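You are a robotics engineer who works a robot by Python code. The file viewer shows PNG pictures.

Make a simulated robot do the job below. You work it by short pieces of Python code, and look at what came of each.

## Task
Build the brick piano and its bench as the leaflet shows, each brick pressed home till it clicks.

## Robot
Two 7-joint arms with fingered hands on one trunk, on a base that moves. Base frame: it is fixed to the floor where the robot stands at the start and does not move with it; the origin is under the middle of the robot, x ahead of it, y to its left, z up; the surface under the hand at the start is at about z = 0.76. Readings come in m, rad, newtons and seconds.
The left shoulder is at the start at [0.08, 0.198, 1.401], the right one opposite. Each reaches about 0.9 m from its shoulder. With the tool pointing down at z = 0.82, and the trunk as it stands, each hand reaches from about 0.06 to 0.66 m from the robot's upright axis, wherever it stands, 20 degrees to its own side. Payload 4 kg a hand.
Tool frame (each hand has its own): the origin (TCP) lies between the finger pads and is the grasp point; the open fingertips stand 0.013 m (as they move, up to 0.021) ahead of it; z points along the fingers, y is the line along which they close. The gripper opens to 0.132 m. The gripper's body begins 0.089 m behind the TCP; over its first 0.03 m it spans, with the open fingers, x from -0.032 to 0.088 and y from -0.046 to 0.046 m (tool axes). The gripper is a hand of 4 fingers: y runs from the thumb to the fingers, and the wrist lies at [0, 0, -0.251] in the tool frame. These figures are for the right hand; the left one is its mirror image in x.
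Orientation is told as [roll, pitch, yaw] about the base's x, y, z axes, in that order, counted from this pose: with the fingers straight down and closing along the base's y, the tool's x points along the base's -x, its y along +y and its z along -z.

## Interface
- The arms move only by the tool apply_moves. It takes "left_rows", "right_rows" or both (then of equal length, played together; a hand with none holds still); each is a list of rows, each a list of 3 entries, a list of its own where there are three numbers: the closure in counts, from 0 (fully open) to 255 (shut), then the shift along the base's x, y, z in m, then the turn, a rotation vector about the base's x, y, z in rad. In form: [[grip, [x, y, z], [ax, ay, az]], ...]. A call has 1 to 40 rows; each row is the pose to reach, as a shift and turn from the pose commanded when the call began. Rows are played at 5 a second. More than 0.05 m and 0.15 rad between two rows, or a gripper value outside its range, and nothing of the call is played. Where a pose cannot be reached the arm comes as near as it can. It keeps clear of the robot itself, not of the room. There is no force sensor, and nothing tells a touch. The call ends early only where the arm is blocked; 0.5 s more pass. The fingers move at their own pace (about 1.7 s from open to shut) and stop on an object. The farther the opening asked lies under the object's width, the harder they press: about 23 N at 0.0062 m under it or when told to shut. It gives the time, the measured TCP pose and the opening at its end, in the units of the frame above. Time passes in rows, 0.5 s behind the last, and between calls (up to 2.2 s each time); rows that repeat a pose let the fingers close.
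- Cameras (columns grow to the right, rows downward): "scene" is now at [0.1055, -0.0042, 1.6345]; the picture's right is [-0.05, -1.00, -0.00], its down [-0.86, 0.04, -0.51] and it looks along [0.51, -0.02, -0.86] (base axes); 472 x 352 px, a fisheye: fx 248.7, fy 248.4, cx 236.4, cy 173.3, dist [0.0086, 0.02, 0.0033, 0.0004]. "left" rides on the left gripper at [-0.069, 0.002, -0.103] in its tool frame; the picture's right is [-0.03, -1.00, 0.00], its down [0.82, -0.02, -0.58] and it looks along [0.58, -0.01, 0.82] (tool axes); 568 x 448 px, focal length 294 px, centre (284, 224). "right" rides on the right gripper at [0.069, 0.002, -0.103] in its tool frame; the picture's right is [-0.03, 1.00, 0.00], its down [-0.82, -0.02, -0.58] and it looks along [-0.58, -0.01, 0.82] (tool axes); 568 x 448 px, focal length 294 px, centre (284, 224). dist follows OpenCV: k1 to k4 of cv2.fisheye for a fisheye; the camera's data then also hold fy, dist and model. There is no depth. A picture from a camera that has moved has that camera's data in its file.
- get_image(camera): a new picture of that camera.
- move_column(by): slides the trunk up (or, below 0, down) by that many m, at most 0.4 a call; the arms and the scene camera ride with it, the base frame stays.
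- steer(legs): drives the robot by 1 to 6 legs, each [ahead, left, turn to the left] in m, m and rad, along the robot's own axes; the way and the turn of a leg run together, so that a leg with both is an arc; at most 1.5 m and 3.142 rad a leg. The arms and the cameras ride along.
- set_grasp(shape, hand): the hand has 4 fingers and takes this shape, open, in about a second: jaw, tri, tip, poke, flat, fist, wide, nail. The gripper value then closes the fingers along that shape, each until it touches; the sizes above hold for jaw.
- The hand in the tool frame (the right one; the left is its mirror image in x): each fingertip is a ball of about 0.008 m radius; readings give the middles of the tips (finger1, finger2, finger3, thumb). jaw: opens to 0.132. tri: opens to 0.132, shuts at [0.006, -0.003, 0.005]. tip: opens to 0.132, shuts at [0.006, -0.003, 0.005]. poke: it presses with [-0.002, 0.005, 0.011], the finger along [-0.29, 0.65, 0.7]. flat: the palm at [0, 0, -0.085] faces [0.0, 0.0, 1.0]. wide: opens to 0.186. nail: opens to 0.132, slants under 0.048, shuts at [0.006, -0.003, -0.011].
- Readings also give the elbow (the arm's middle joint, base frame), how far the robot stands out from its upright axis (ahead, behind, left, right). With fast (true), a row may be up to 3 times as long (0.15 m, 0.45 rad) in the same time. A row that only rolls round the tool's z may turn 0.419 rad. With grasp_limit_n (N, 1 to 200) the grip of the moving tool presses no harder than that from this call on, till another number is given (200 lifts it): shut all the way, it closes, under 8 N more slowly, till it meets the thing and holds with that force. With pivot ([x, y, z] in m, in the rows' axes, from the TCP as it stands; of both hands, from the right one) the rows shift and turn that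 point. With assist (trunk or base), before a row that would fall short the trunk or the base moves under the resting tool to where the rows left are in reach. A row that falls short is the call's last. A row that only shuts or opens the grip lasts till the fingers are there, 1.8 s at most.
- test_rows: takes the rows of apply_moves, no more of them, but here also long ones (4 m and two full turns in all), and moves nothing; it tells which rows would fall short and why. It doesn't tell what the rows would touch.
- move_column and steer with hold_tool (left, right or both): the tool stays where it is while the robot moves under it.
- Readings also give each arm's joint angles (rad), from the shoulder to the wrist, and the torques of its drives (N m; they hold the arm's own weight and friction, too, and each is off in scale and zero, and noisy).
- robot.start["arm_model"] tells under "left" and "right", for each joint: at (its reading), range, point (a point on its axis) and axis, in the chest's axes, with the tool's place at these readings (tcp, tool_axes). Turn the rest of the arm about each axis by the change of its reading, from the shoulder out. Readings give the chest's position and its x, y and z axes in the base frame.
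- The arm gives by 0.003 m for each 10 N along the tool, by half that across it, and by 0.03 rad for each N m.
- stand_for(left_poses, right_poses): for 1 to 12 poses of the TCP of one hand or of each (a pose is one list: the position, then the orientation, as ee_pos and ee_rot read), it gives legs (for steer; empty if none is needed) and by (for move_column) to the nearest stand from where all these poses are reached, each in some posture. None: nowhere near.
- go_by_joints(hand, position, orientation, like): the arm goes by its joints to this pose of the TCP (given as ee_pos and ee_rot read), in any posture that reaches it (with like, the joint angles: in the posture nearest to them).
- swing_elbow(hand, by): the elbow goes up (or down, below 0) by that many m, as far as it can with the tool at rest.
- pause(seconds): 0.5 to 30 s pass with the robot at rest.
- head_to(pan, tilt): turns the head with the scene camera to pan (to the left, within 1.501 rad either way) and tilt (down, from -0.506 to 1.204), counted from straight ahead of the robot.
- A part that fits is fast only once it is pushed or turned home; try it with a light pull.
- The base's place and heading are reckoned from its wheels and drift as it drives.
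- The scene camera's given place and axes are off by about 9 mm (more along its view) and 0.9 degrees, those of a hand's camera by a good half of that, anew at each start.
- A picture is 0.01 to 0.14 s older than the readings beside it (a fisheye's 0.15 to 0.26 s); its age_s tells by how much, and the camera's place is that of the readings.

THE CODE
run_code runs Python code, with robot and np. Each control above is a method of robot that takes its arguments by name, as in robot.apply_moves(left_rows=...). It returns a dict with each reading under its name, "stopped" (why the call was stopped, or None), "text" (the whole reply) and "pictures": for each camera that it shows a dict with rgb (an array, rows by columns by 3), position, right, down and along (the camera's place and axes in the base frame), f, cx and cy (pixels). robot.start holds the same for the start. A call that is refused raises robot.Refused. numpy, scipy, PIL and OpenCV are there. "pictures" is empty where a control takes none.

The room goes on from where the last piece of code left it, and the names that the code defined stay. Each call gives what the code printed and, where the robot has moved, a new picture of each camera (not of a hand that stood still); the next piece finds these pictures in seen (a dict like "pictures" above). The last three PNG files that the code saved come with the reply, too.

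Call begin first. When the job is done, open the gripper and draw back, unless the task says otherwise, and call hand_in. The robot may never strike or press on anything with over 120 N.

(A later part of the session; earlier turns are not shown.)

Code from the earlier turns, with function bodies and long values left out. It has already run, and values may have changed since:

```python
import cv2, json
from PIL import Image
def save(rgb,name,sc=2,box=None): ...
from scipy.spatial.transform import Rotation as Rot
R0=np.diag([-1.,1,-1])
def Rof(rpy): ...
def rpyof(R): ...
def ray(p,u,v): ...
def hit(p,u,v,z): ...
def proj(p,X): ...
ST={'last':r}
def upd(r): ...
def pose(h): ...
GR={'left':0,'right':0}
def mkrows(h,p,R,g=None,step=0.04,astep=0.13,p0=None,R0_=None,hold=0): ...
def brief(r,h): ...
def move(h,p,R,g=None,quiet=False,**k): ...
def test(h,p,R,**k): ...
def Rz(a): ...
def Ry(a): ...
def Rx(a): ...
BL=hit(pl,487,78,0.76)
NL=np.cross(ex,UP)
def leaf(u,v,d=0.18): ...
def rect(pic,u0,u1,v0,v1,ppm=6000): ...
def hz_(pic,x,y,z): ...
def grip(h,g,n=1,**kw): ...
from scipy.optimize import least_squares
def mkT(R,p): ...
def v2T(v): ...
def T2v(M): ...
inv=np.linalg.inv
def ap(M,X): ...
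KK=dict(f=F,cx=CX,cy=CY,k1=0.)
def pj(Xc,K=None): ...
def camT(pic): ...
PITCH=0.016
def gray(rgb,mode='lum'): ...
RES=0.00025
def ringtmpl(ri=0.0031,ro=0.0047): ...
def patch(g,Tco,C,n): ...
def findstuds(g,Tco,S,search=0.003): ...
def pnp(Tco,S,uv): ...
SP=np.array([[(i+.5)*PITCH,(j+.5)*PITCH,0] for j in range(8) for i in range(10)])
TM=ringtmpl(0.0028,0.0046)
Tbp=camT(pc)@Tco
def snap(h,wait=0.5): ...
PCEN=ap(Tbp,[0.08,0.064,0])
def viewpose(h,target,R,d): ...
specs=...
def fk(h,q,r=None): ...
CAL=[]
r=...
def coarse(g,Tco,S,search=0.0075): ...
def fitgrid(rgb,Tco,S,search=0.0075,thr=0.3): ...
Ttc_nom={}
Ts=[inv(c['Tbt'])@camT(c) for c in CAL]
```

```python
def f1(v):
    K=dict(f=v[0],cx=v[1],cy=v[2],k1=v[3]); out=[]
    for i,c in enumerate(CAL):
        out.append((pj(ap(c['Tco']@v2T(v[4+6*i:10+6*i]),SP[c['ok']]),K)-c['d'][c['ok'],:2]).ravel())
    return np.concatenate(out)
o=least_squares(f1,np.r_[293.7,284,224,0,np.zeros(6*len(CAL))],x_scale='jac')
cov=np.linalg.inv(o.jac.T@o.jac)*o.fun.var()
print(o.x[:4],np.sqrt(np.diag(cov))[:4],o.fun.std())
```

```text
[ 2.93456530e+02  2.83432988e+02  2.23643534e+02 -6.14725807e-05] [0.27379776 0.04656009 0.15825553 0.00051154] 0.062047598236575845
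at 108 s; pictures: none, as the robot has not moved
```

```python
KK.update(f=293.7,cx=283.5,cy=223.5,k1=0)
for c in CAL: c['Tco'],_=pnp(c['Tco'],SP[c['ok']],c['d'][c['ok'],:2])
def handeye(CAL,Ttc0,Tbp0,src='tcp',h='right',scale=False):
    def f(v):
        Ttc=Ttc0@v2T(v[:6]); Tb=Tbp0@v2T(v[6:12]); out=[]
        for c in CAL:
            Tco=c['Tco'].copy()
            if scale: Tco[:3,3]*=1+v[12]
            Tt=Tb@inv(Tco)@inv(Ttc)
            M=c['Tbt'] if src=='tcp' else camT(c)@inv(Ttc0)
            out.append(np.r_[Rot.from_matrix(M[:3,:3]@Tt[:3,:3].T).as_rotvec()/0.002,(M[:3,3]-Tt[:3,3])/0.0005])
        return np.concatenate(out)
    o=least_squares(f,np.zeros(13 if scale else 12),x_scale=0.001)
    sd=np.sqrt(np.diag(inv(o.jac.T@o.jac)*o.fun.var()))
    rs=o.fun.reshape(-1,6)*np.array([2,2,2,.5,.5,.5])
    print(src,'delta',np.round(o.x*1000,2),'\n sd',np.round(sd*1000,2),'\n res',rs.std(0).round(2))
    return Ttc0@v2T(o.x[:6]),Tbp0@v2T(o.x[6:12]),rs
for src in ('cam','tcp'):
  for scl in (True,False):
    Ttc,Tb,rs=handeye(CAL,Ttc_nom['right'],Tbp,src,scale=scl)
print(rs.round(1)); print(Ttc.round(4)); print(Tb.round(4))
```

```text
cam delta [11.56 -2.58 -0.91 -4.26  0.22  4.12 -8.    0.8  -2.12  5.78  0.26 -2.85
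 -3.6 ] 
 sd [0.75 1.46 2.67 0.34 0.41 1.37 0.75 0.73 2.94 0.49 0.46 0.81 5.51] 
 res [0.64 0.98 1.02 0.54 0.61 0.79]
cam delta [11.56 -2.58 -0.91 -4.28  0.22  3.36 -8.    0.8  -2.12  5.51  0.04 -2.86] 
 sd [0.75 1.47 2.68 0.34 0.41 0.73 0.75 0.73 2.95 0.27 0.3  0.81] 
 res [0.64 0.98 1.02 0.54 0.61 0.8 ]
tcp delta [11.46 -2.27 -0.75 -3.46  1.67  1.87 -7.86  1.31 -2.12  4.54  0.67 -0.06
 -4.01] 
 sd [0.69 1.35 2.46 0.32 0.38 1.26 0.69 0.67 2.71 0.45 0.42 0.74 5.06] 
 res [0.95 0.71 1.07 0.6  0.6  0.58]
tcp delta [11.46 -2.27 -0.75 -3.48  1.67  1.03 -7.86  1.31 -2.12  4.24  0.42 -0.08] 
 sd [0.69 1.35 2.47 0.32 0.38 0.67 0.69 0.67 2.72 0.25 0.27 0.75] 
 res [0.95 0.71 1.07 0.6  0.59 0.6 ]
[[-0.8  1.3 -0.6  1.2  0.3 -0.4]
 [-1.2  0.7 -2.   0.4  0.5  1.1]
 [ 1.  -0.1 -0.4 -0.9  0.1 -0.9]
 [-0.6 -1.3 -1.1  0.5  0.6 -0.1]
 [ 0.9 -0.1  1.3 -0.4 -0.5 -0.3]
 [-0.5  1.2  1.6  0.3 -0.6 -0.7]
 [ 0.3  0.5 -0.6 -0.9  0.1 -0.4]
 [ 0.7 -0.8  0.5 -0.2  0.3  0.1]
 [-1.9  0.6 -1.  -0.2 -0.9  0.5]
 [ 1.6  0.5  0.6 -0.1 -0.9  0.3]
 [-0.7 -0.4  1.8  0.2  1.1  1.1]
 [-0.3 -0.3 -0.1 -0.6  0.4 -0.1]
 [ 0.2  0.2  0.3  0.5 -0.3 -0.4]]
[[-0.0266 -0.8228 -0.5677  0.0675]
 [ 0.9996 -0.0208 -0.0167 -0.0022]
 [ 0.0019 -0.568   0.823  -0.1028]
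 [ 0.      0.      0.      1.    ]]
[[-1.204e-01  9.927e-01 -1.200e-03  5.783e-01]
 [-9.927e-01 -1.204e-01  8.000e-04 -2.628e-01]
 [ 7.000e-04  1.300e-03  1.000e+00  7.709e-01]
 [ 0.000e+00  0.000e+00  0.000e+00  1.000e+00]]
at 108 s; pictures: none, as the robot has not moved
```

```python
TTC={'right':Ttc}; Tbp=Tb
def reach(h,p,R,**k):
    return robot.test_rows(**{h+'_rows':mkrows(h,p,R,**k)})['text'].split('\n')[0]
print(reach('left',[0.50,0.28,1.0],Rz(np.pi)@R0))
print(reach('left',[0.47,0.15,0.9],Rz(np.pi)@R0))
print(reach('left',[0.45,0.05,0.84],Rz(np.pi)@R0))
print(reach('left',[0.45,0.05,0.84],Rz(np.pi*0.6)@R0))
print(reach('left',[0.45,0.05,0.84],Rz(np.pi*1.4)@R0))
```

```text
left hand would fall short: row 1, 2, 3, 4 (row 1: the arm would meet the robot's body; short by 0.012 m and 0.0 rad; another posture of the arm reaches the last pose; with assist the robot looks for a place from which the rows are in reach)
left hand would fall short: row 1, 2, 3, 4, 5, 6, 7, 8 (row 1: the arm would meet the robot's body; short by 0.007 m and 0.0 rad; another posture of the arm reaches the last pose; with assist the robot looks for a place from which the rows are in reach)
left hand would fall short: row 1 (row 1: the arm would meet the robot's body; short by 0.007 m and 0.0 rad; another posture of the arm reaches the last pose; with assist the robot looks for a place from which the rows are in reach)
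left hand would fall short: row 1 (row 1: the arm would meet the robot's body; short by 0.007 m and 0.017 rad; another posture of the arm reaches the last pose; with assist the robot looks for a place from which the rows are in reach)
every row is in reach
at 108 s; pictures: scene
```

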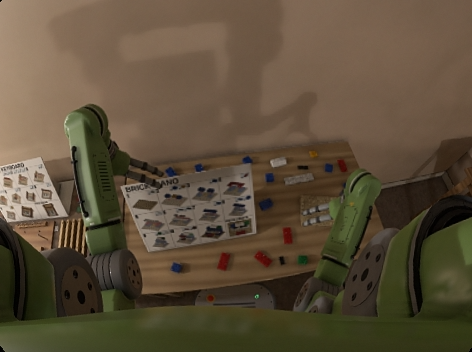

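```python
def pathrows(h,wps,g=None,step=0.04,astep=0.13):
    p0,Rs=pose(h); g=GR[h] if g is None else g
    rows=[]; pa,Ra=p0,Rs
    for pb,Rb in wps:
        pb=np.array(pb,float); rv=Rot.from_matrix(Rb@Ra.T).as_rotvec()
        n=max(1,int(np.ceil(max(np.linalg.norm(pb-pa)/step,np.linalg.norm(rv)/astep))))
        for k in range(1,n+1):
            Rk=Rot.from_rotvec(rv*k/n).as_matrix()@Ra
            rows.append([g,(pa+(pb-pa)*k/n-p0).tolist(),Rot.from_matrix(Rk@Rs.T).as_rotvec().tolist()])
        pa,Ra=pb,Rb
    return rows
def tpath(h,wps,**k):
    return robot.test_rows(**{h+'_rows':pathrows(h,wps,**k)})['text'].split('\n')[0]
def path(h,wps,g=None,quiet=False,**k):
    rows=pathrows(h,wps,g,**k)
    t=robot.test_rows(**{h+'_rows':rows})['text'].split('\n')[0]
    if 'every row' not in t: raise RuntimeError(t)
    if g is not None: GR[h]=g
    r=upd(robot.apply_moves(**{h+'_rows':rows}))
    if not quiet or r['stopped']: brief(r,h)
    return r
RL=Rz(np.pi)@R0
print(tpath('left',[([0.58,0.27,1.06],RL),([0.53,0.2,1.0],RL),([0.45,0.05,0.84],RL)]))
print(tpath('left',[([0.58,0.20,1.07],RL),([0.52,0.1,1.0],RL),([0.45,0.05,0.84],RL)]))
```

```text
left hand would fall short: row 1, 2, 3, 4, 5, 6, 7, 8, 9, 10, 11 (row 1: the arm would meet the robot's body; short by 0.007 m and 0.0 rad; another posture of the arm reaches the last pose; with assist the robot looks for a place from which the rows are in reach)
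left hand would fall short: row 1, 2, 3, 4, 5, 6, 7, 8, 9, 10, 11, 12 (row 1: the arm would meet the robot's body; short by 0.01 m and 0.0 rad; another posture of the arm reaches the last pose; with assist the robot looks for a place from which the rows are in reach)
at 108 s; pictures: scene
```

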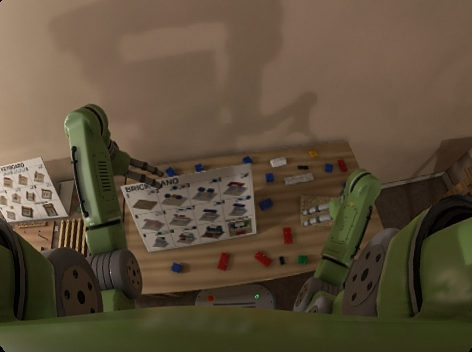

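```python
print(ST['last']['left_joint angles'],ST['last']['left_elbow'],ST['last']['left_ee_pos'],ST['last']['chest position'])
for wps in ([([0.617,0.3,1.05],RL)],[([0.617,0.2,1.07],RL)],[([0.617,0.36,1.07],RL)],[([0.617,0.3,1.05],RL),([0.57,0.28,1.0],RL),([0.5,0.2,0.92],RL),([0.45,0.05,0.84],RL)],[([0.65,0.2,1.088],RL)],[([0.75,0.2,1.088],RL)]):
    print(tpath('left',wps))
```

```text
[0.237, -0.632, 1.611, 1.065, 1.904, 2.796, 0.096] [0.3339, 0.2319, 1.2329] [0.6161, 0.2987, 1.0884] [0.1965, 0.0189, 1.4325]
every row is in reach
every row is in reach
every row is in reach
left hand would fall short: row 4 (row 4: the arm would meet the robot's body; short by 0.034 m and 0.0 rad; another posture of the arm reaches the last pose; with assist the robot looks for a place from which the rows are in reach)
every row is in reach
every row is in reach
at 108 s; pictures: scene
```

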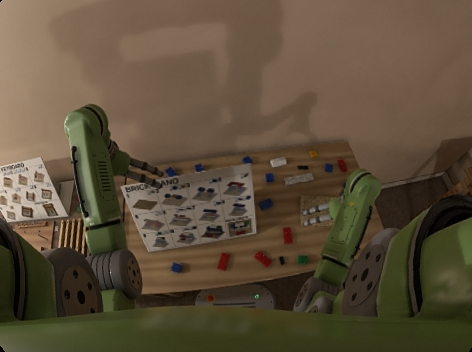

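```python
r=move('right',[0.60,-0.34,0.98],R0)
r=upd(robot.steer(legs=[[-0.15,0,0]])); print(r['robot x, y, heading'])
r=path('left',[([0.47,0.2,0.98],RL),([0.44,0.06,0.86],RL)])
CALL=[]
tgt=np.array([0.448,0.051,0.771])
for yw,pt,d in [(0,0,.17),(0,0.35,.2),(0.7,0,.16),(1.3,0.1,.17),(1.57,0.4,.2),(0.6,0.3,.2),(-0.6,0,.16),(-1.3,0.1,.17),(-1.57,0.35,.2),(0,0,.24)]:
    R=Rz(yw)@Ry(pt)@RL; p=viewpose('left',tgt,R,d)
    tips=ap(mkT(R,p),[[sx*.026,sy*.11,-0.013] for sx in(1,-1) for sy in(1,-1)])
    print((yw,pt,d),p.round(3),'leaf clr',((tips-BL)@NL).min().round(3),'zmin',tips[:,2].min().round(3),reach('left',p,R)[:80])
```

```text
right t 109.3 pos [0.602, -0.3392, 0.9802] rot [-0.003, -0.001, 0.006] w 0.1856 stopped None
[0.0487, 0.0206, -0.002]
left t 113.1 pos [0.434, 0.0588, 0.865] rot [-0.004, 0.004, -3.14] w 0.1841 stopped None
(0, 0, 0.17) [0.419 0.051 0.807] leaf clr 0.1 zmin 0.82 every row is in reach
(0, 0.35, 0.2) [0.425 0.051 0.844] leaf clr 0.106 zmin 0.847 every row is in reach
(0.7, 0, 0.16) [0.43  0.036 0.799] leaf clr 0.057 zmin 0.812 every row is in reach
(1.3, 0.1, 0.17) [0.441 0.027 0.81 ] leaf clr 0.025 zmin 0.82 every row is in reach
(1.57, 0.4, 0.2) [0.448 0.032 0.845] leaf clr 0.03 zmin 0.846 left hand would fall short: row 12, 13 (row 12: joint 5 at its end (1 is at the 
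(0.6, 0.3, 0.2) [0.426 0.036 0.842] leaf clr 0.083 zmin 0.847 every row is in reach
(-0.6, 0, 0.16) [0.429 0.065 0.799] leaf clr 0.041 zmin 0.812 every row is in reach
(-1.3, 0.1, 0.17) [0.441 0.076 0.81 ] leaf clr 0.017 zmin 0.82 every row is in reach
(-1.57, 0.35, 0.2) [0.448 0.074 0.844] leaf clr 0.033 zmin 0.847 every row is in reach
(0, 0, 0.24) [0.378 0.051 0.864] leaf clr 0.164 zmin 0.877 every row is in reach
at 113 s; pictures: scene, right, left
```

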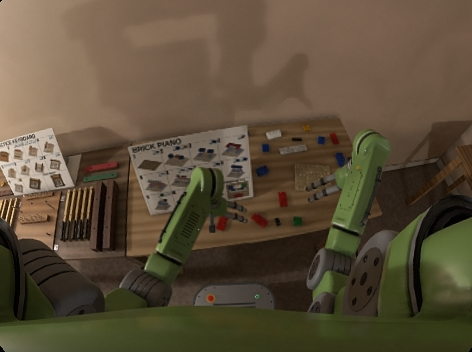

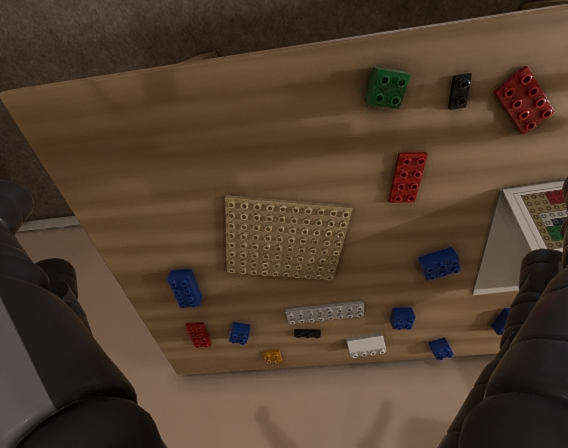

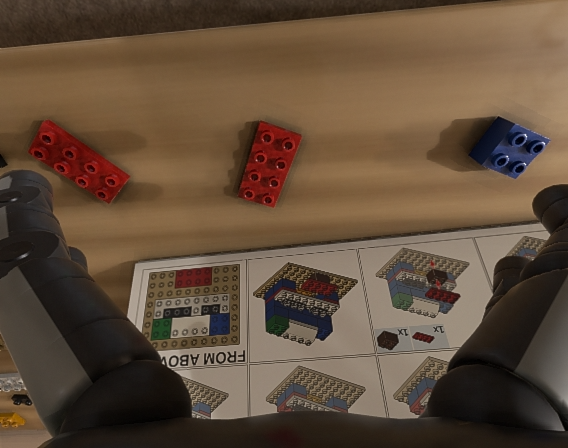

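```python
r=upd(robot.set_grasp(shape='jaw',hand='left'))
CALL=[]
for yw,pt,d in [(0,0,.19),(0,0.35,.2),(0.7,0,.18),(1.3,0.1,.18),(1.2,0.3,.22),(0.6,0.3,.2),(-0.6,0,.18),(-1.3,0.1,.19),(-1.57,0.35,.2),(-0.7,0.2,.2),(0,0,.24)]:
    R=Rz(yw)@Ry(pt)@RL; p=viewpose('left',tgt,R,d)
    if 'every' not in reach('left',p,R): print('skip',yw); continue
    move('left',p,R,quiet=True); CALL.append(snap('left'))
Image.fromarray(np.vstack([np.hstack([cv2.resize(CALL[min(j*4+i,len(CALL)-1)]['rgb'],None,fx=.6,fy=.6) for i in range(4)]) for j in range(3)])).save('a.png')
save(CALL[0]['rgb'],'b.png',6,(200,140,370,300))
```

```text
at 136 s; pictures: scene, left, a.png, b.png
```

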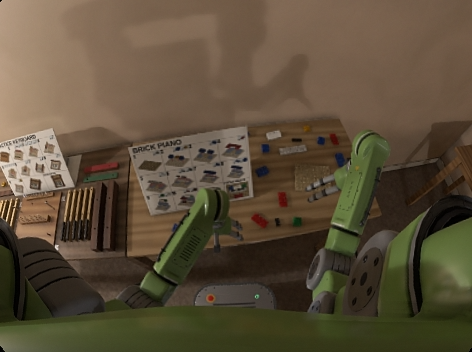

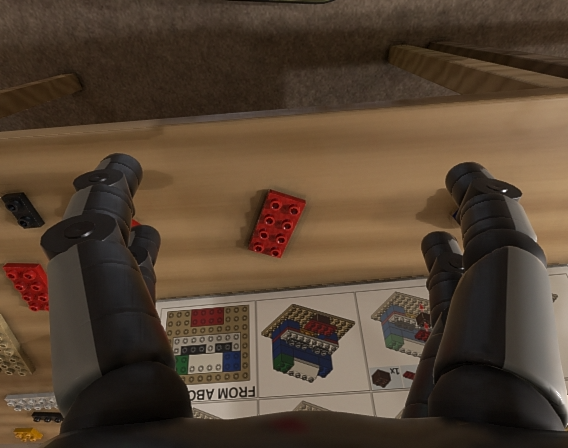

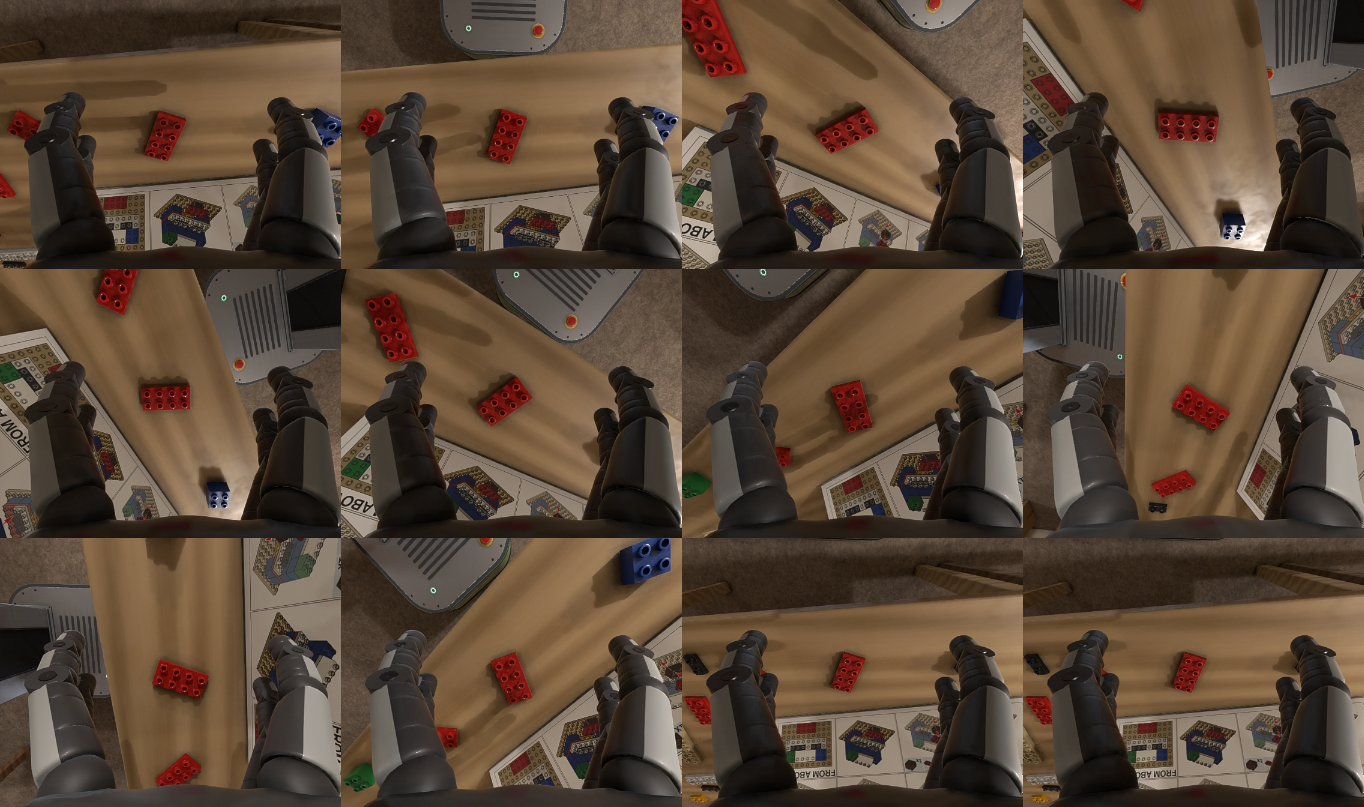

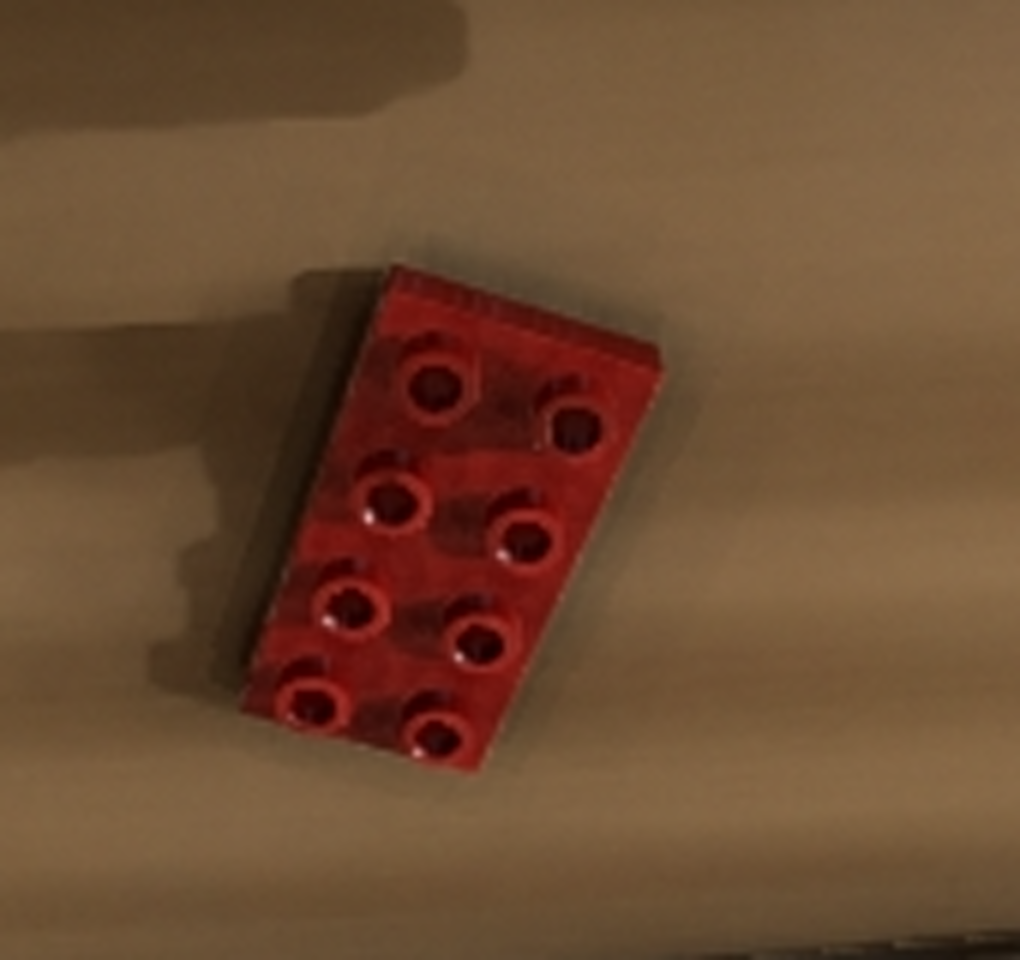

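```python
HS=0.0045; HB=0.0192; HP=0.0064; ZT=0.760
def btype(nx,ny,h,col,slope=False):
    S=np.array([[(i-(nx-1)/2)*PITCH,(j-(ny-1)/2)*PITCH,h+HS] for j in range(ny) for i in range(nx) if not(slope and j==0)])
    return dict(nx=nx,ny=ny,h=h,col=col,S=S,slope=slope)
BT=dict(b22=btype(2,2,HB,'blue'),b23=btype(3,2,HB,'blue'),b24=btype(4,2,HB,'blue'),red=btype(4,2,HP,'red'),orange=btype(2,2,HP,'orange'),white=btype(8,2,HP,'white'),
        k12=btype(2,1,HP,'black'),k13=btype(3,1,HP,'black'),slope=btype(4,2,HB,'white',True),green=btype(2,2,HB,'green'),brown=btype(2,2,HB,'brown'))
def gray(rgb,mode='max'):
    a=rgb.astype(np.float32)
    g=a.mean(2) if mode=='lum' else a.max(2)
    return np.log(g+8)
def search_brick(rgb,Tcw,bt,guess,z0,rad=0.02,yaws=None):
    g=gray(rgb); S=bt['S']; ext=np.abs(S[:,:2]).max()*1.5+0.001
    m=int(rad/RES); e=int(ext/RES)
    c=cv2.matchTemplate(patch(g,Tcw,np.array([guess[0],guess[1],z0+bt['h']+HS]),24+m+e),TM,cv2.TM_CCOEFF_NORMED)
    c=np.maximum(c,0)**2; c=cv2.dilate(c,np.ones((3,3)))
    best=(-1,)
    if yaws is None: yaws=np.radians(np.arange(0,180,1.5))
    for a in yaws:
        o=np.round((S@Rz(a).T)[:,:2]/RES).astype(int)
        acc=sum(c[e+dy:e+dy+2*m+1,e+dx:e+dx+2*m+1] for dx,dy in o)
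        j,i=np.unravel_index(np.argmax(acc),acc.shape)
        if acc[j,i]>best[0]: best=(acc[j,i],a,i,j)
    sc_,a,i,j=best
    return mkT(Rz(a),[guess[0]+(i-m)*RES,guess[1]+(j-m)*RES,z0]),np.sqrt(sc_/len(S))
CALL2=[]
for c in CALL:
    Tcw=inv(camT(c)); Tw,sc_=search_brick(c['rgb'],Tcw,BT['red'],tgt,ZT)
    a=np.arctan2(Tw[1,0],Tw[0,0])
    d=findstuds(gray(c['rgb']),Tcw@Tw,BT['red']['S'],0.002); c['d']=d; c['Tw']=Tw
    print(Tw[:2,3].round(4),round(np.degrees(a),1),round(sc_,2),d[:,2].round(2))
```

```text
[0.454 0.047] 162.0 0.47 [0.47 0.53 0.55 0.45 0.59 0.6  0.57 0.66]
[0.4558 0.047 ] 162.0 0.5 [0.55 0.53 0.56 0.55 0.58 0.6  0.63 0.59]
[0.452  0.0462] 162.0 0.5 [0.48 0.51 0.53 0.54 0.62 0.63 0.61 0.61]
[0.4495 0.0442] 162.0 0.5 [0.55 0.51 0.57 0.55 0.63 0.63 0.63 0.59]
[0.4505 0.0455] 162.0 0.52 [0.53 0.54 0.55 0.55 0.58 0.6  0.59 0.58]
[0.4518 0.0472] 162.0 0.49 [0.57 0.54 0.54 0.56 0.65 0.6  0.59 0.6 ]
[0.4558 0.0452] 162.0 0.51 [0.52 0.53 0.59 0.56 0.65 0.52 0.59 0.57]
[0.4575 0.0432] 162.0 0.47 [0.55 0.52 0.51 0.49 0.56 0.54 0.52 0.48]
[0.4588 0.0412] 162.0 0.47 [0.5  0.49 0.5  0.47 0.57 0.56 0.53 0.52]
[0.4575 0.0462] 162.0 0.53 [0.54 0.56 0.56 0.48 0.63 0.57 0.62 0.57]
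[0.4555 0.0475] 162.0 0.52 [0.43 0.51 0.52 0.51 0.54 0.56 0.6  0.58]
at 136 s; pictures: none, as the robot has not moved
```

```python
Ts=[inv(c['Tbt'])@camT(c) for c in CALL]
Ttc_nom['left']=Ts[0]@v2T(np.mean([T2v(inv(Ts[0])@t) for t in Ts],0))
S=BT['red']['S']
def f(v):
    Ttc=Ttc_nom['left']@v2T(v[:6]); Tw=CALL[0]['Tw']@v2T([0,0,v[6],v[7],v[8],v[9]]); out=[[v[9]/0.001]]
    for i,c in enumerate(CALL):
        e=v[10+6*i:16+6*i]
        Tco=inv(c['Tbt']@v2T(e)@Ttc)@Tw
        out+= [((pj(ap(Tco,S))-c['d'][:,:2])/0.12).ravel(),e[:3]/0.001,e[3:]/0.00055]
    return np.concatenate(out)
o=least_squares(f,np.zeros(10+6*len(CALL)),x_scale=0.001)
print(np.round(o.x[:10]*1000,2),'\n',np.round(np.sqrt(np.diag(inv(o.jac.T@o.jac)))[:10]*1000,2),o.fun.std())
TTC['left']=Ttc_nom['left']@v2T(o.x[:6]); print(TTC['left'].round(4))
def Tbc(pic): return pic['Tbt']@TTC[pic['h']]
def edges3d(bt):
    a=bt['nx']*PITCH/2-0.0001; b=bt['ny']*PITCH/2-0.0001; h=bt['h']
    E=[]
    for z in (0,h):
        C=[(-a,-b,z),(a,-b,z),(a,b,z),(-a,b,z)]
        E+=[(C[i],C[(i+1)%4]) for i in range(4)]
    E+=[((x,y,0),(x,y,h)) for x in(-a,a) for y in(-b,b)]
    return np.array(E)
def overlay(pic,items,name,sc=5,box=None,gain=1.6):
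    if box is None:
        q=np.concatenate([pj(ap(T,edges3d(bt).reshape(-1,3))) for T,bt in items]); lo=q.min(0)-35; hi=q.max(0)+35
        box=(int(max(0,lo[0])),int(max(0,lo[1])),int(min(568,hi[0])),int(min(448,hi[1])))
    x0,y0,x1,y1=box
    sc=min(sc,1300/(x1-x0),1100/(y1-y0))
    im=(255*np.clip(pic['rgb'][y0:y1,x0:x1]/255.*gain,0,1)**0.8).astype(np.uint8)
    im=cv2.resize(im,None,fx=sc,fy=sc,interpolation=cv2.INTER_CUBIC)
    tr=lambda q:np.round(((q-[x0,y0]+0.5)*sc-0.5)*16).astype(np.int32)
    th=np.linspace(0,2*np.pi,25)
    for k,(T,bt) in enumerate(items):
        col=[(0,255,0),(255,255,0),(0,255,255)][k%3]
        for e in edges3d(bt): cv2.polylines(im,[tr(pj(ap(T,e)))],False,col,1,cv2.LINE_AA,4)
        for C in bt['S']: cv2.polylines(im,[tr(pj(ap(T,C+0.0028*np.c_[np.cos(th),np.sin(th),0*th])))],False,col,1,cv2.LINE_AA,4)
    if name: Image.fromarray(im).save(name)
    return im
def locate(pic,bt,guess,rad=0.02,z0=None,yaws=None,verbose=True):
    z0=ZT if z0 is None else z0
    Tcw=inv(Tbc(pic)); Tw,sc_=search_brick(pic['rgb'],Tcw,bt,guess,z0,rad,yaws)
    g=gray(pic['rgb'])
    for sr in (0.0015,0.001):
        d=findstuds(g,Tcw@Tw,bt['S'],sr); ok=d[:,2]>0.25
        if ok.sum()<2: break
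        f=lambda v:(pj(ap(Tcw@Tw@v2T([0,0,v[0],v[1],v[2],0]),bt['S'][ok]))-d[ok,:2]).ravel()
        o=least_squares(f,np.zeros(3),x_scale=[.01,.0003,.0003],loss='soft_l1',f_scale=0.3); Tw=Tw@v2T([0,0,o.x[0],o.x[1],o.x[2],0])
    if verbose: print('  found',Tw[:2,3].round(4),'yaw',round(np.degrees(yawof(Tw)),1),'score',round(sc_,2),'studs',ok.sum(),'/',len(ok),'res',round(o.fun.std(),2) if ok.sum()>1 else None)
    return Tw
def yawof(T): return np.arctan2(T[1,0],T[0,0])
for c in CALL: Tw=locate(c,BT['red'],tgt)
overlay(CALL[0],[(inv(Tbc(CALL[0]))@locate(CALL[0],BT['red'],tgt),BT['red'])],'a.png',8);
```

```text
[ 9.91  0.23 -0.66 -4.37  1.5  -8.19  1.38 -2.42  3.93 -0.38] 
 [ 1.94  5.2   9.81  1.09  0.59  0.74 10.87  0.23  0.25  0.78] 0.5791260480219182
[[-2.630e-02  8.219e-01  5.690e-01 -7.340e-02]
 [-9.997e-01 -2.150e-02 -1.520e-02  6.900e-03]
 [-3.000e-04 -5.692e-01  8.222e-01 -1.103e-01]
 [ 0.000e+00  0.000e+00  0.000e+00  1.000e+00]]
  found [0.4543 0.0423] yaw 162.0 score 0.55 studs 8 / 8 res 0.1
  found [0.4542 0.0427] yaw 162.2 score 0.57 studs 8 / 8 res 0.17
  found [0.4548 0.0417] yaw 162.2 score 0.56 studs 8 / 8 res 0.1
  found [0.4546 0.0427] yaw 162.0 score 0.57 studs 8 / 8 res 0.07
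  found [0.4552 0.0416] yaw 162.1 score 0.56 studs 8 / 8 res 0.12
  found [0.4565 0.0436] yaw 162.1 score 0.57 studs 8 / 8 res 0.04
  found [0.4549 0.0431] yaw 162.1 score 0.56 studs 8 / 8 res 0.08
  found [0.456  0.0414] yaw 162.2 score 0.52 studs 8 / 8 res 0.07
  found [0.4547 0.0429] yaw 162.0 score 0.51 studs 8 / 8 res 0.07
  found [0.4547 0.0424] yaw 162.0 score 0.56 studs 8 / 8 res 0.09
  found [0.454  0.0425] yaw 162.1 score 0.53 studs 8 / 8 res 0.05
  found [0.4543 0.0423] yaw 162.0 score 0.55 studs 8 / 8 res 0.1
at 136 s; pictures: a.png
```

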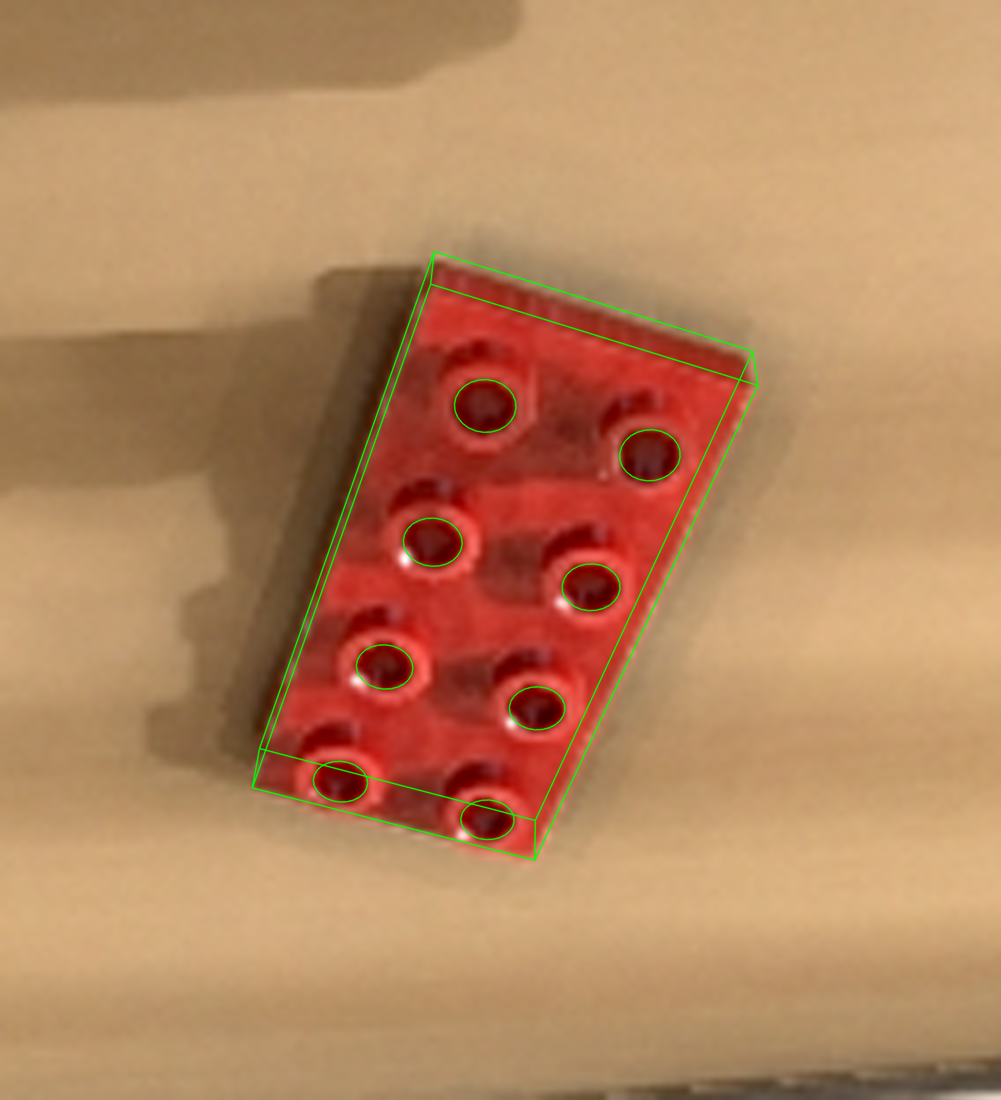

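```python
def g_of(w): return int(np.clip(round(255-(w+0.0007)/0.1325*255),0,255))
def rel(h,dp=(0,0,0),rv=(0,0,0),g=None,step=0.02,astep=0.1,hold=0,quiet=True,**kw):
    dp=np.array(dp,float); rv=np.array(rv,float)
    if g is not None: GR[h]=g
    n=max(1,int(np.ceil(max(np.linalg.norm(dp)/step,np.linalg.norm(rv)/astep)-1e-9)))
    rows=[[GR[h],(dp*k/n).tolist(),(rv*k/n).tolist()] for k in range(1,n+1)]
    rows+=[rows[-1]]*hold
    r=upd(robot.apply_moves(**{h+'_rows':rows},**kw))
    if not quiet or r['stopped'] or 'out of reach' in r['text']: brief(r,h)
    return r
# heading psi: the horizontal direction in which the hand camera looks (fingers close across it)
def Rhead(h,psi): return Rz(psi+(np.pi if h=='left' else 0))@R0
def head(h,R=None):
    if R is None: R=pose(h)[1]
    v=R[:,0]*(1 if h=='left' else -1); return np.arctan2(v[1],v[0])
def near(a,ref,per): return a+per*np.round((ref-a)/per)
r=move('left',[0.41,0.225,0.85],Rhead('left',0))
pic=snap('left'); Tw=locate(pic,BT['b22'],[0.43,0.225])
overlay(pic,[(inv(Tbc(pic))@Tw,BT['b22'])],'a.png',8);
```

```text
left t 137.4 pos [0.4073, 0.2245, 0.8504] rot [0.005, -0.005, 3.137] w 0.132 stopped None
  found [0.4313 0.2165] yaw 71.5 score 0.52 studs 4 / 4 res 0.1
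at 138 s; pictures: scene, left, a.png
```

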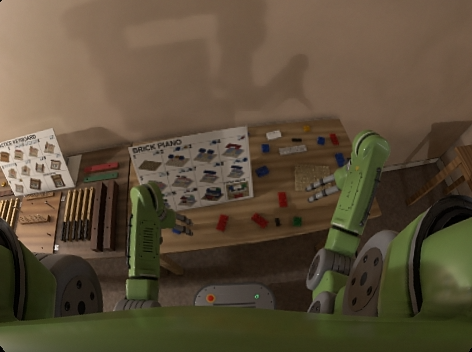

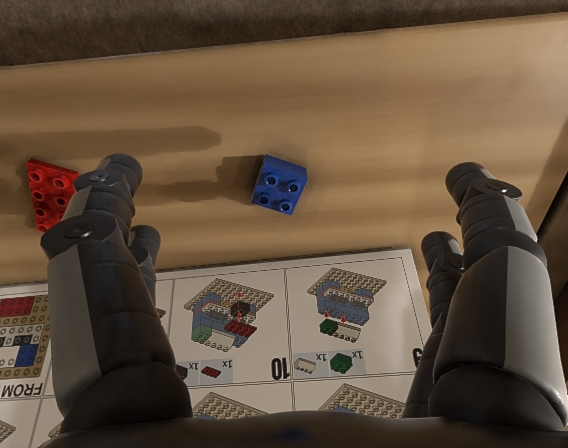

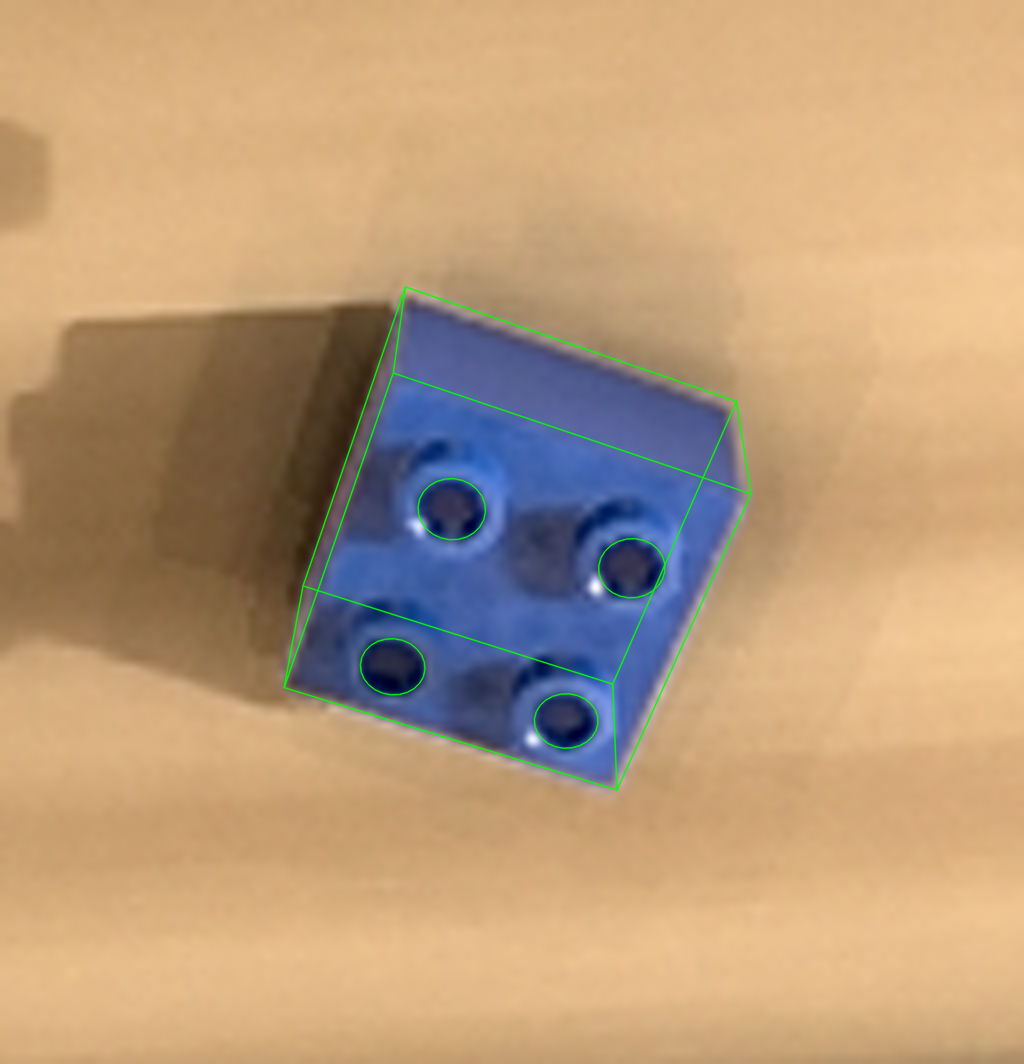

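```python
def align_pick(h,bt,Tw,psi,ztcp,w_open,off=(0,0),pre=0.03,z0=None,per=None):
    """bring the open hand round the brick; psi: wanted heading (snapped to the brick's axes)"""
    per=per or np.pi/2
    def target(Tw):
        ps=near(yawof(Tw),psi,np.pi/2); c=Tw[:3,3]+Rz(ps)@np.array([off[0],off[1],0]); return c,ps
    c,ps=target(Tw)
    move(h,[c[0],c[1],ztcp+pre],Rhead(h,ps),g=g_of(w_open),quiet=True)
    for dz in (pre,0.0):
        pic=snap(h); Tw=locate(pic,bt,Tw[:2,3],rad=0.005,z0=z0,yaws=yawof(Tw)+np.radians(np.arange(-6,6.1,1.5)))
        c,ps=target(Tw); p,R=pose(h)
        dp=np.array([c[0],c[1],ztcp])-p; rv=Rot.from_matrix(Rhead(h,ps)@R.T).as_rotvec()
        print('  corr mm',(dp*1000).round(1),'mrad',(rv*1000).round(0))
        if dz>0 or np.abs(dp).max()>0.0008 or np.abs(rv).max()>0.008: rel(h,dp,rv,step=0.012)
    return Tw,pic
Tw,pic=align_pick('left',BT['b22'],Tw,0,ZT+0.018,0.05)
overlay(pic,[(inv(Tbc(pic))@Tw,BT['b22'])],'a.png',6,box=(180,110,400,300));
```

```text
found [0.433  0.2149] yaw 71.3 score 0.5 studs 4 / 4 res 0.11
  corr mm [ -1.4  -0.1 -30.5] mrad [-1. -4. -3.]
  found [0.4317 0.2168] yaw 71.2 score 0.49 studs 4 / 4 res 0.24
  corr mm [-0.8 -0.5  0.4] mrad [-1.  3. -5.]
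at 141 s; pictures: scene, left, a.png
```

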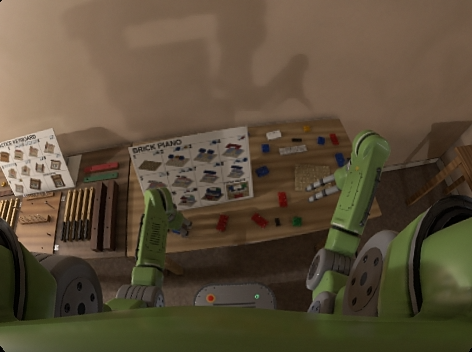

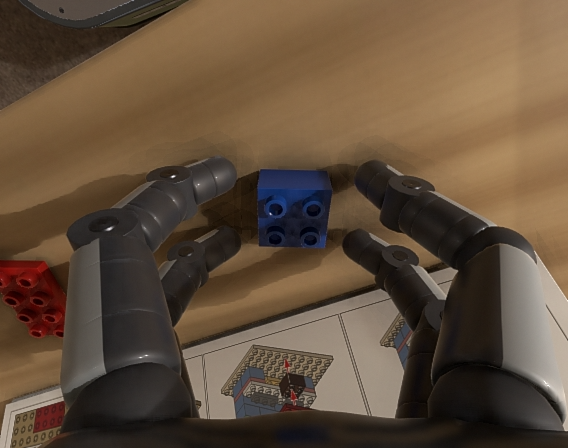

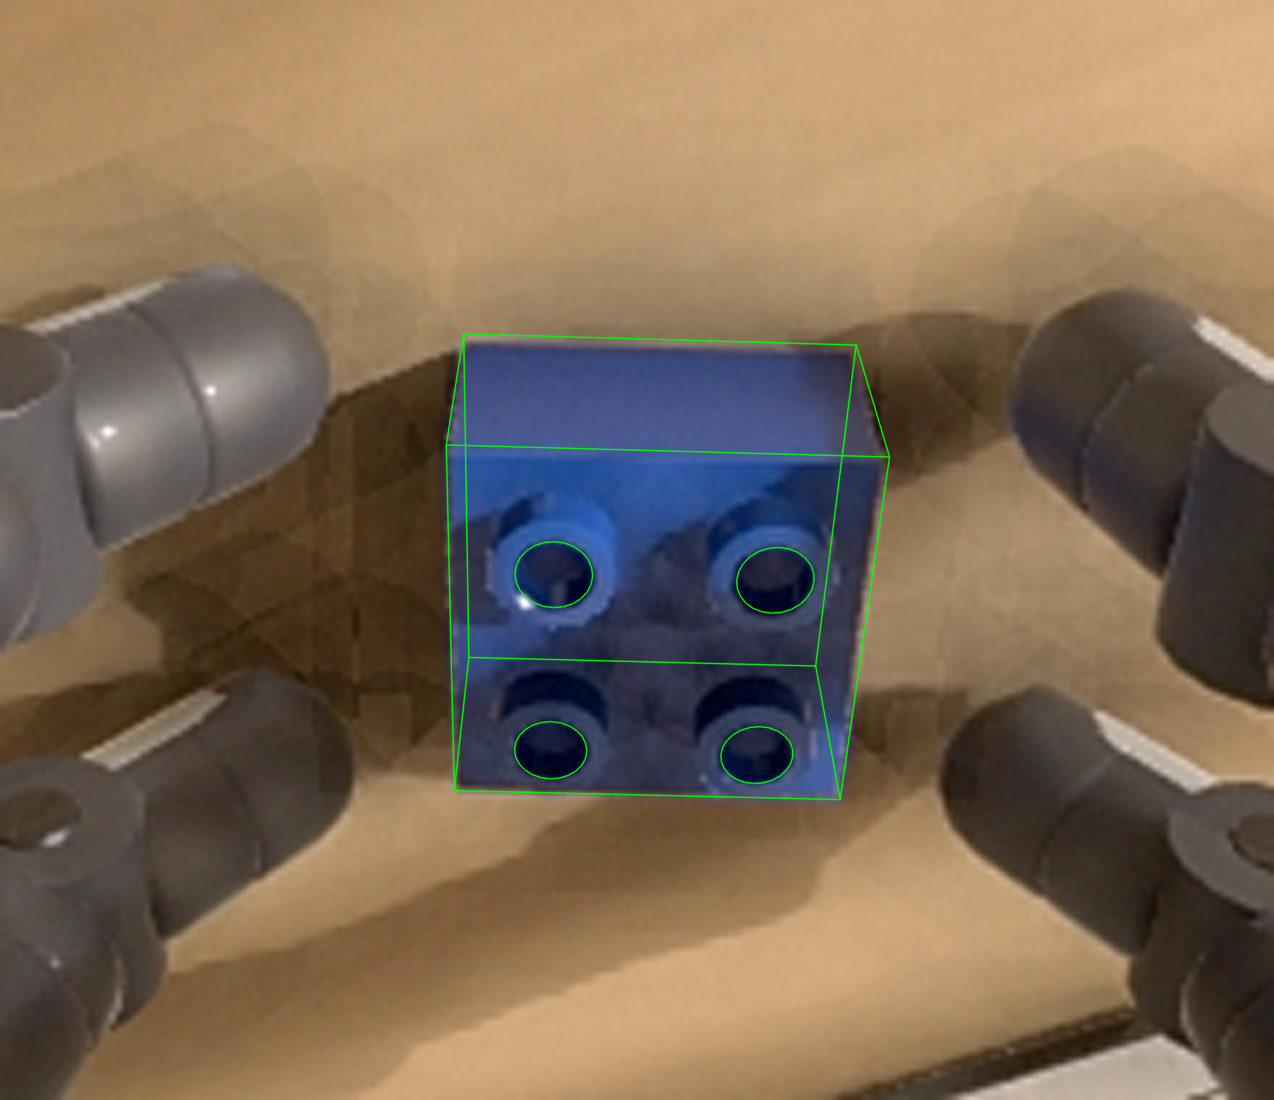

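```python
def inhand(pic,bt,Ttb0,sig=(0.02,0.02,0.05,0.003,0.003,0.001),verbose=True,srs=(0.003,0.0015,0.001)):
    """brick pose in the tool frame from its studs, with a prior"""
    Tct=inv(TTC[pic['h']]); g=gray(pic['rgb']); Ttb=Ttb0.copy()
    for sr in srs:
        d=findstuds(g,Tct@Ttb,bt['S'],sr); ok=d[:,2]>0.28
        if ok.sum()<2: print('  too few studs',d[:,2].round(2)); return Ttb
        f=lambda v:np.r_[((pj(ap(Tct@Ttb0@v2T(v),bt['S'][ok]))-d[ok,:2])/0.2).ravel(),v/np.array(sig)]
        o=least_squares(f,np.zeros(6),x_scale=sig,loss='soft_l1',f_scale=2.); Ttb=Ttb0@v2T(o.x)
    if verbose: print('  in hand: pos mm',(Ttb[:3,3]*1000).round(1),'change mrad/mm',(o.x*1000).round(1),'studs',ok.sum(),'res',(o.fun[:-6].std()*0.2).round(2))
    return Ttb
Ttb0=inv(pic['Tbt'])@Tw; print((Ttb0[:3,3]*1000).round(1))
r=grip('left',255,2,grasp_limit_n=12); print(r['left_grip_width'],r['left_fingertips'])
p1=snap('left'); Ttb=inhand(p1,BT['b22'],Ttb0)
r=rel('left',[0,0,0.03],step=0.008); print(r['left_grip_width'],r['left_fingertips'])
p2=snap('left'); Ttb=inhand(p2,BT['b22'],Ttb)
overlay(p2,[(inv(TTC['left'])@Ttb,BT['b22'])],'a.png',6,box=(180,110,400,300));
```

```text
[-0.6  0.7 17.6]
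0.0174 [[-0.0176, 0.0118, 0.0031], [0.0179, 0.0094, 0.0017], [0.0185, -0.0126, 0.0036], [-0.0186, -0.0113, 0.003]]
  too few studs [0.   0.1  0.   0.13]
0.0174 [[-0.0176, 0.0118, 0.0031], [0.0183, 0.0086, 0.0023], [0.0179, -0.0105, 0.003], [-0.0178, -0.0108, 0.0028]]
  too few studs [0.   0.11 0.   0.14]
at 146 s; pictures: scene, left, a.png
```

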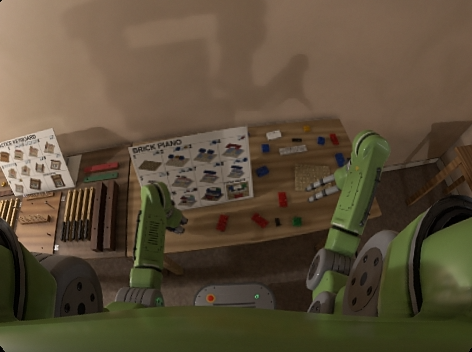

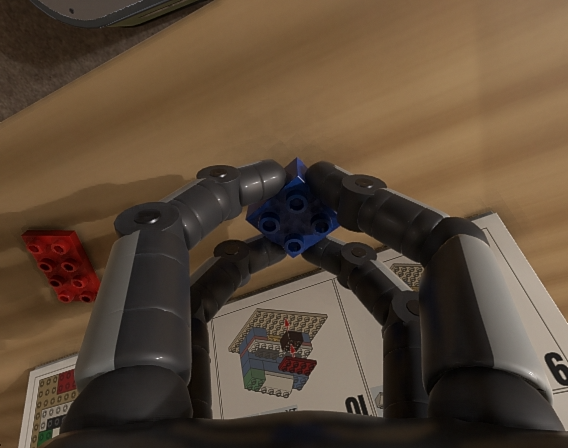

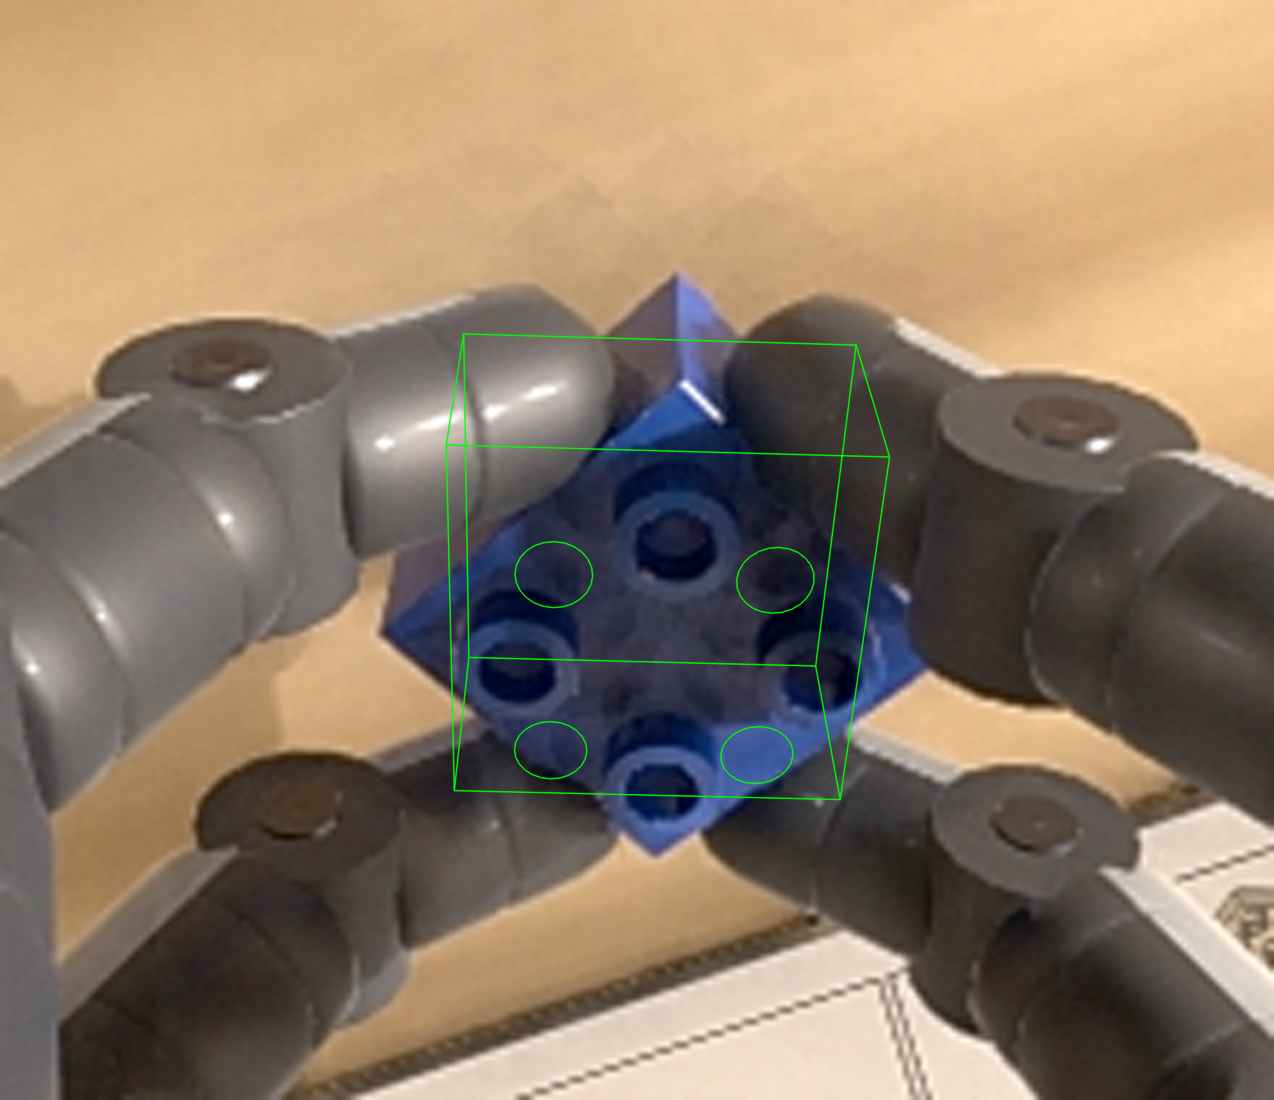

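```python
r=rel('left',[0,0,-0.03],step=0.008)
r=grip('left',g_of(0.055),2,grasp_limit_n=200)
r=rel('left',[0,0,0.03],step=0.01)
pic=snap('left'); Tw=locate(pic,BT['b22'],Tw[:2,3],rad=0.01)
Tw,pic=align_pick('left',BT['b22'],Tw,0.3,ZT+0.018,0.042)
Ttb=inv(pic['Tbt'])@Tw; ims=[]
for w in (0.036,0.032,0.0285):
    r=grip('left',g_of(w),2); print(w,r['left_grip_width'],(np.array(r['left_fingertips'])*1000).round(1).tolist())
    p1=snap('left'); Ttb=inhand(p1,BT['b22'],Ttb)
    ims.append(overlay(p1,[(inv(TTC['left'])@Ttb,BT['b22'])],None,4,box=(210,140,380,280)))
Image.fromarray(np.vstack([np.hstack(ims[:2]),np.hstack([ims[2],ims[2]])])).save('a.png')
```

```text
found [0.433  0.2157] yaw 35.1 score 0.5 studs 4 / 4 res 0.13
  found [0.4319 0.2174] yaw 34.9 score 0.48 studs 4 / 4 res 0.17
  corr mm [  1.6   0.1 -30.7] mrad [-1.  2.  1.]
  found [0.4333 0.218 ] yaw 34.9 score 0.47 studs 4 / 4 res 0.14
  corr mm [ 0.6  0.5 -1.2] mrad [-1.  0.  3.]
0.036 0.0358 [[-18.3, 27.1, 4.5], [18.6, 27.3, 5.1], [18.1, -26.0, 4.8], [-18.6, -26.3, 6.2]]
  in hand: pos mm [-1.3  0.4 17.5] change mrad/mm [ 11.7   3.2 -58.6  -2.1  -0.5   1.7] studs 4 res 0.08
0.032 0.0323 [[-18.3, 23.6, 5.3], [18.1, 24.1, 5.2], [18.9, -24.1, 4.8], [-19.7, -25.2, 5.0]]
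  in hand: pos mm [-1.  -0.4 17.5] change mrad/mm [ 7.300e+00  4.000e+00 -3.196e+02  3.000e-01  9.000e-01 -0.000e+00] studs 4 res 0.04
0.0285 0.0287 [[-18.0, 21.7, 4.7], [17.6, 22.4, 5.2], [18.3, -22.3, 4.6], [-19.6, -21.8, 5.2]]
  in hand: pos mm [-1.  -0.1 17.3] change mrad/mm [-6.5 -1.3 -9.5  0.1 -0.2  0.3] studs 4 res 0.02
at 159 s; pictures: scene, left, a.png
```

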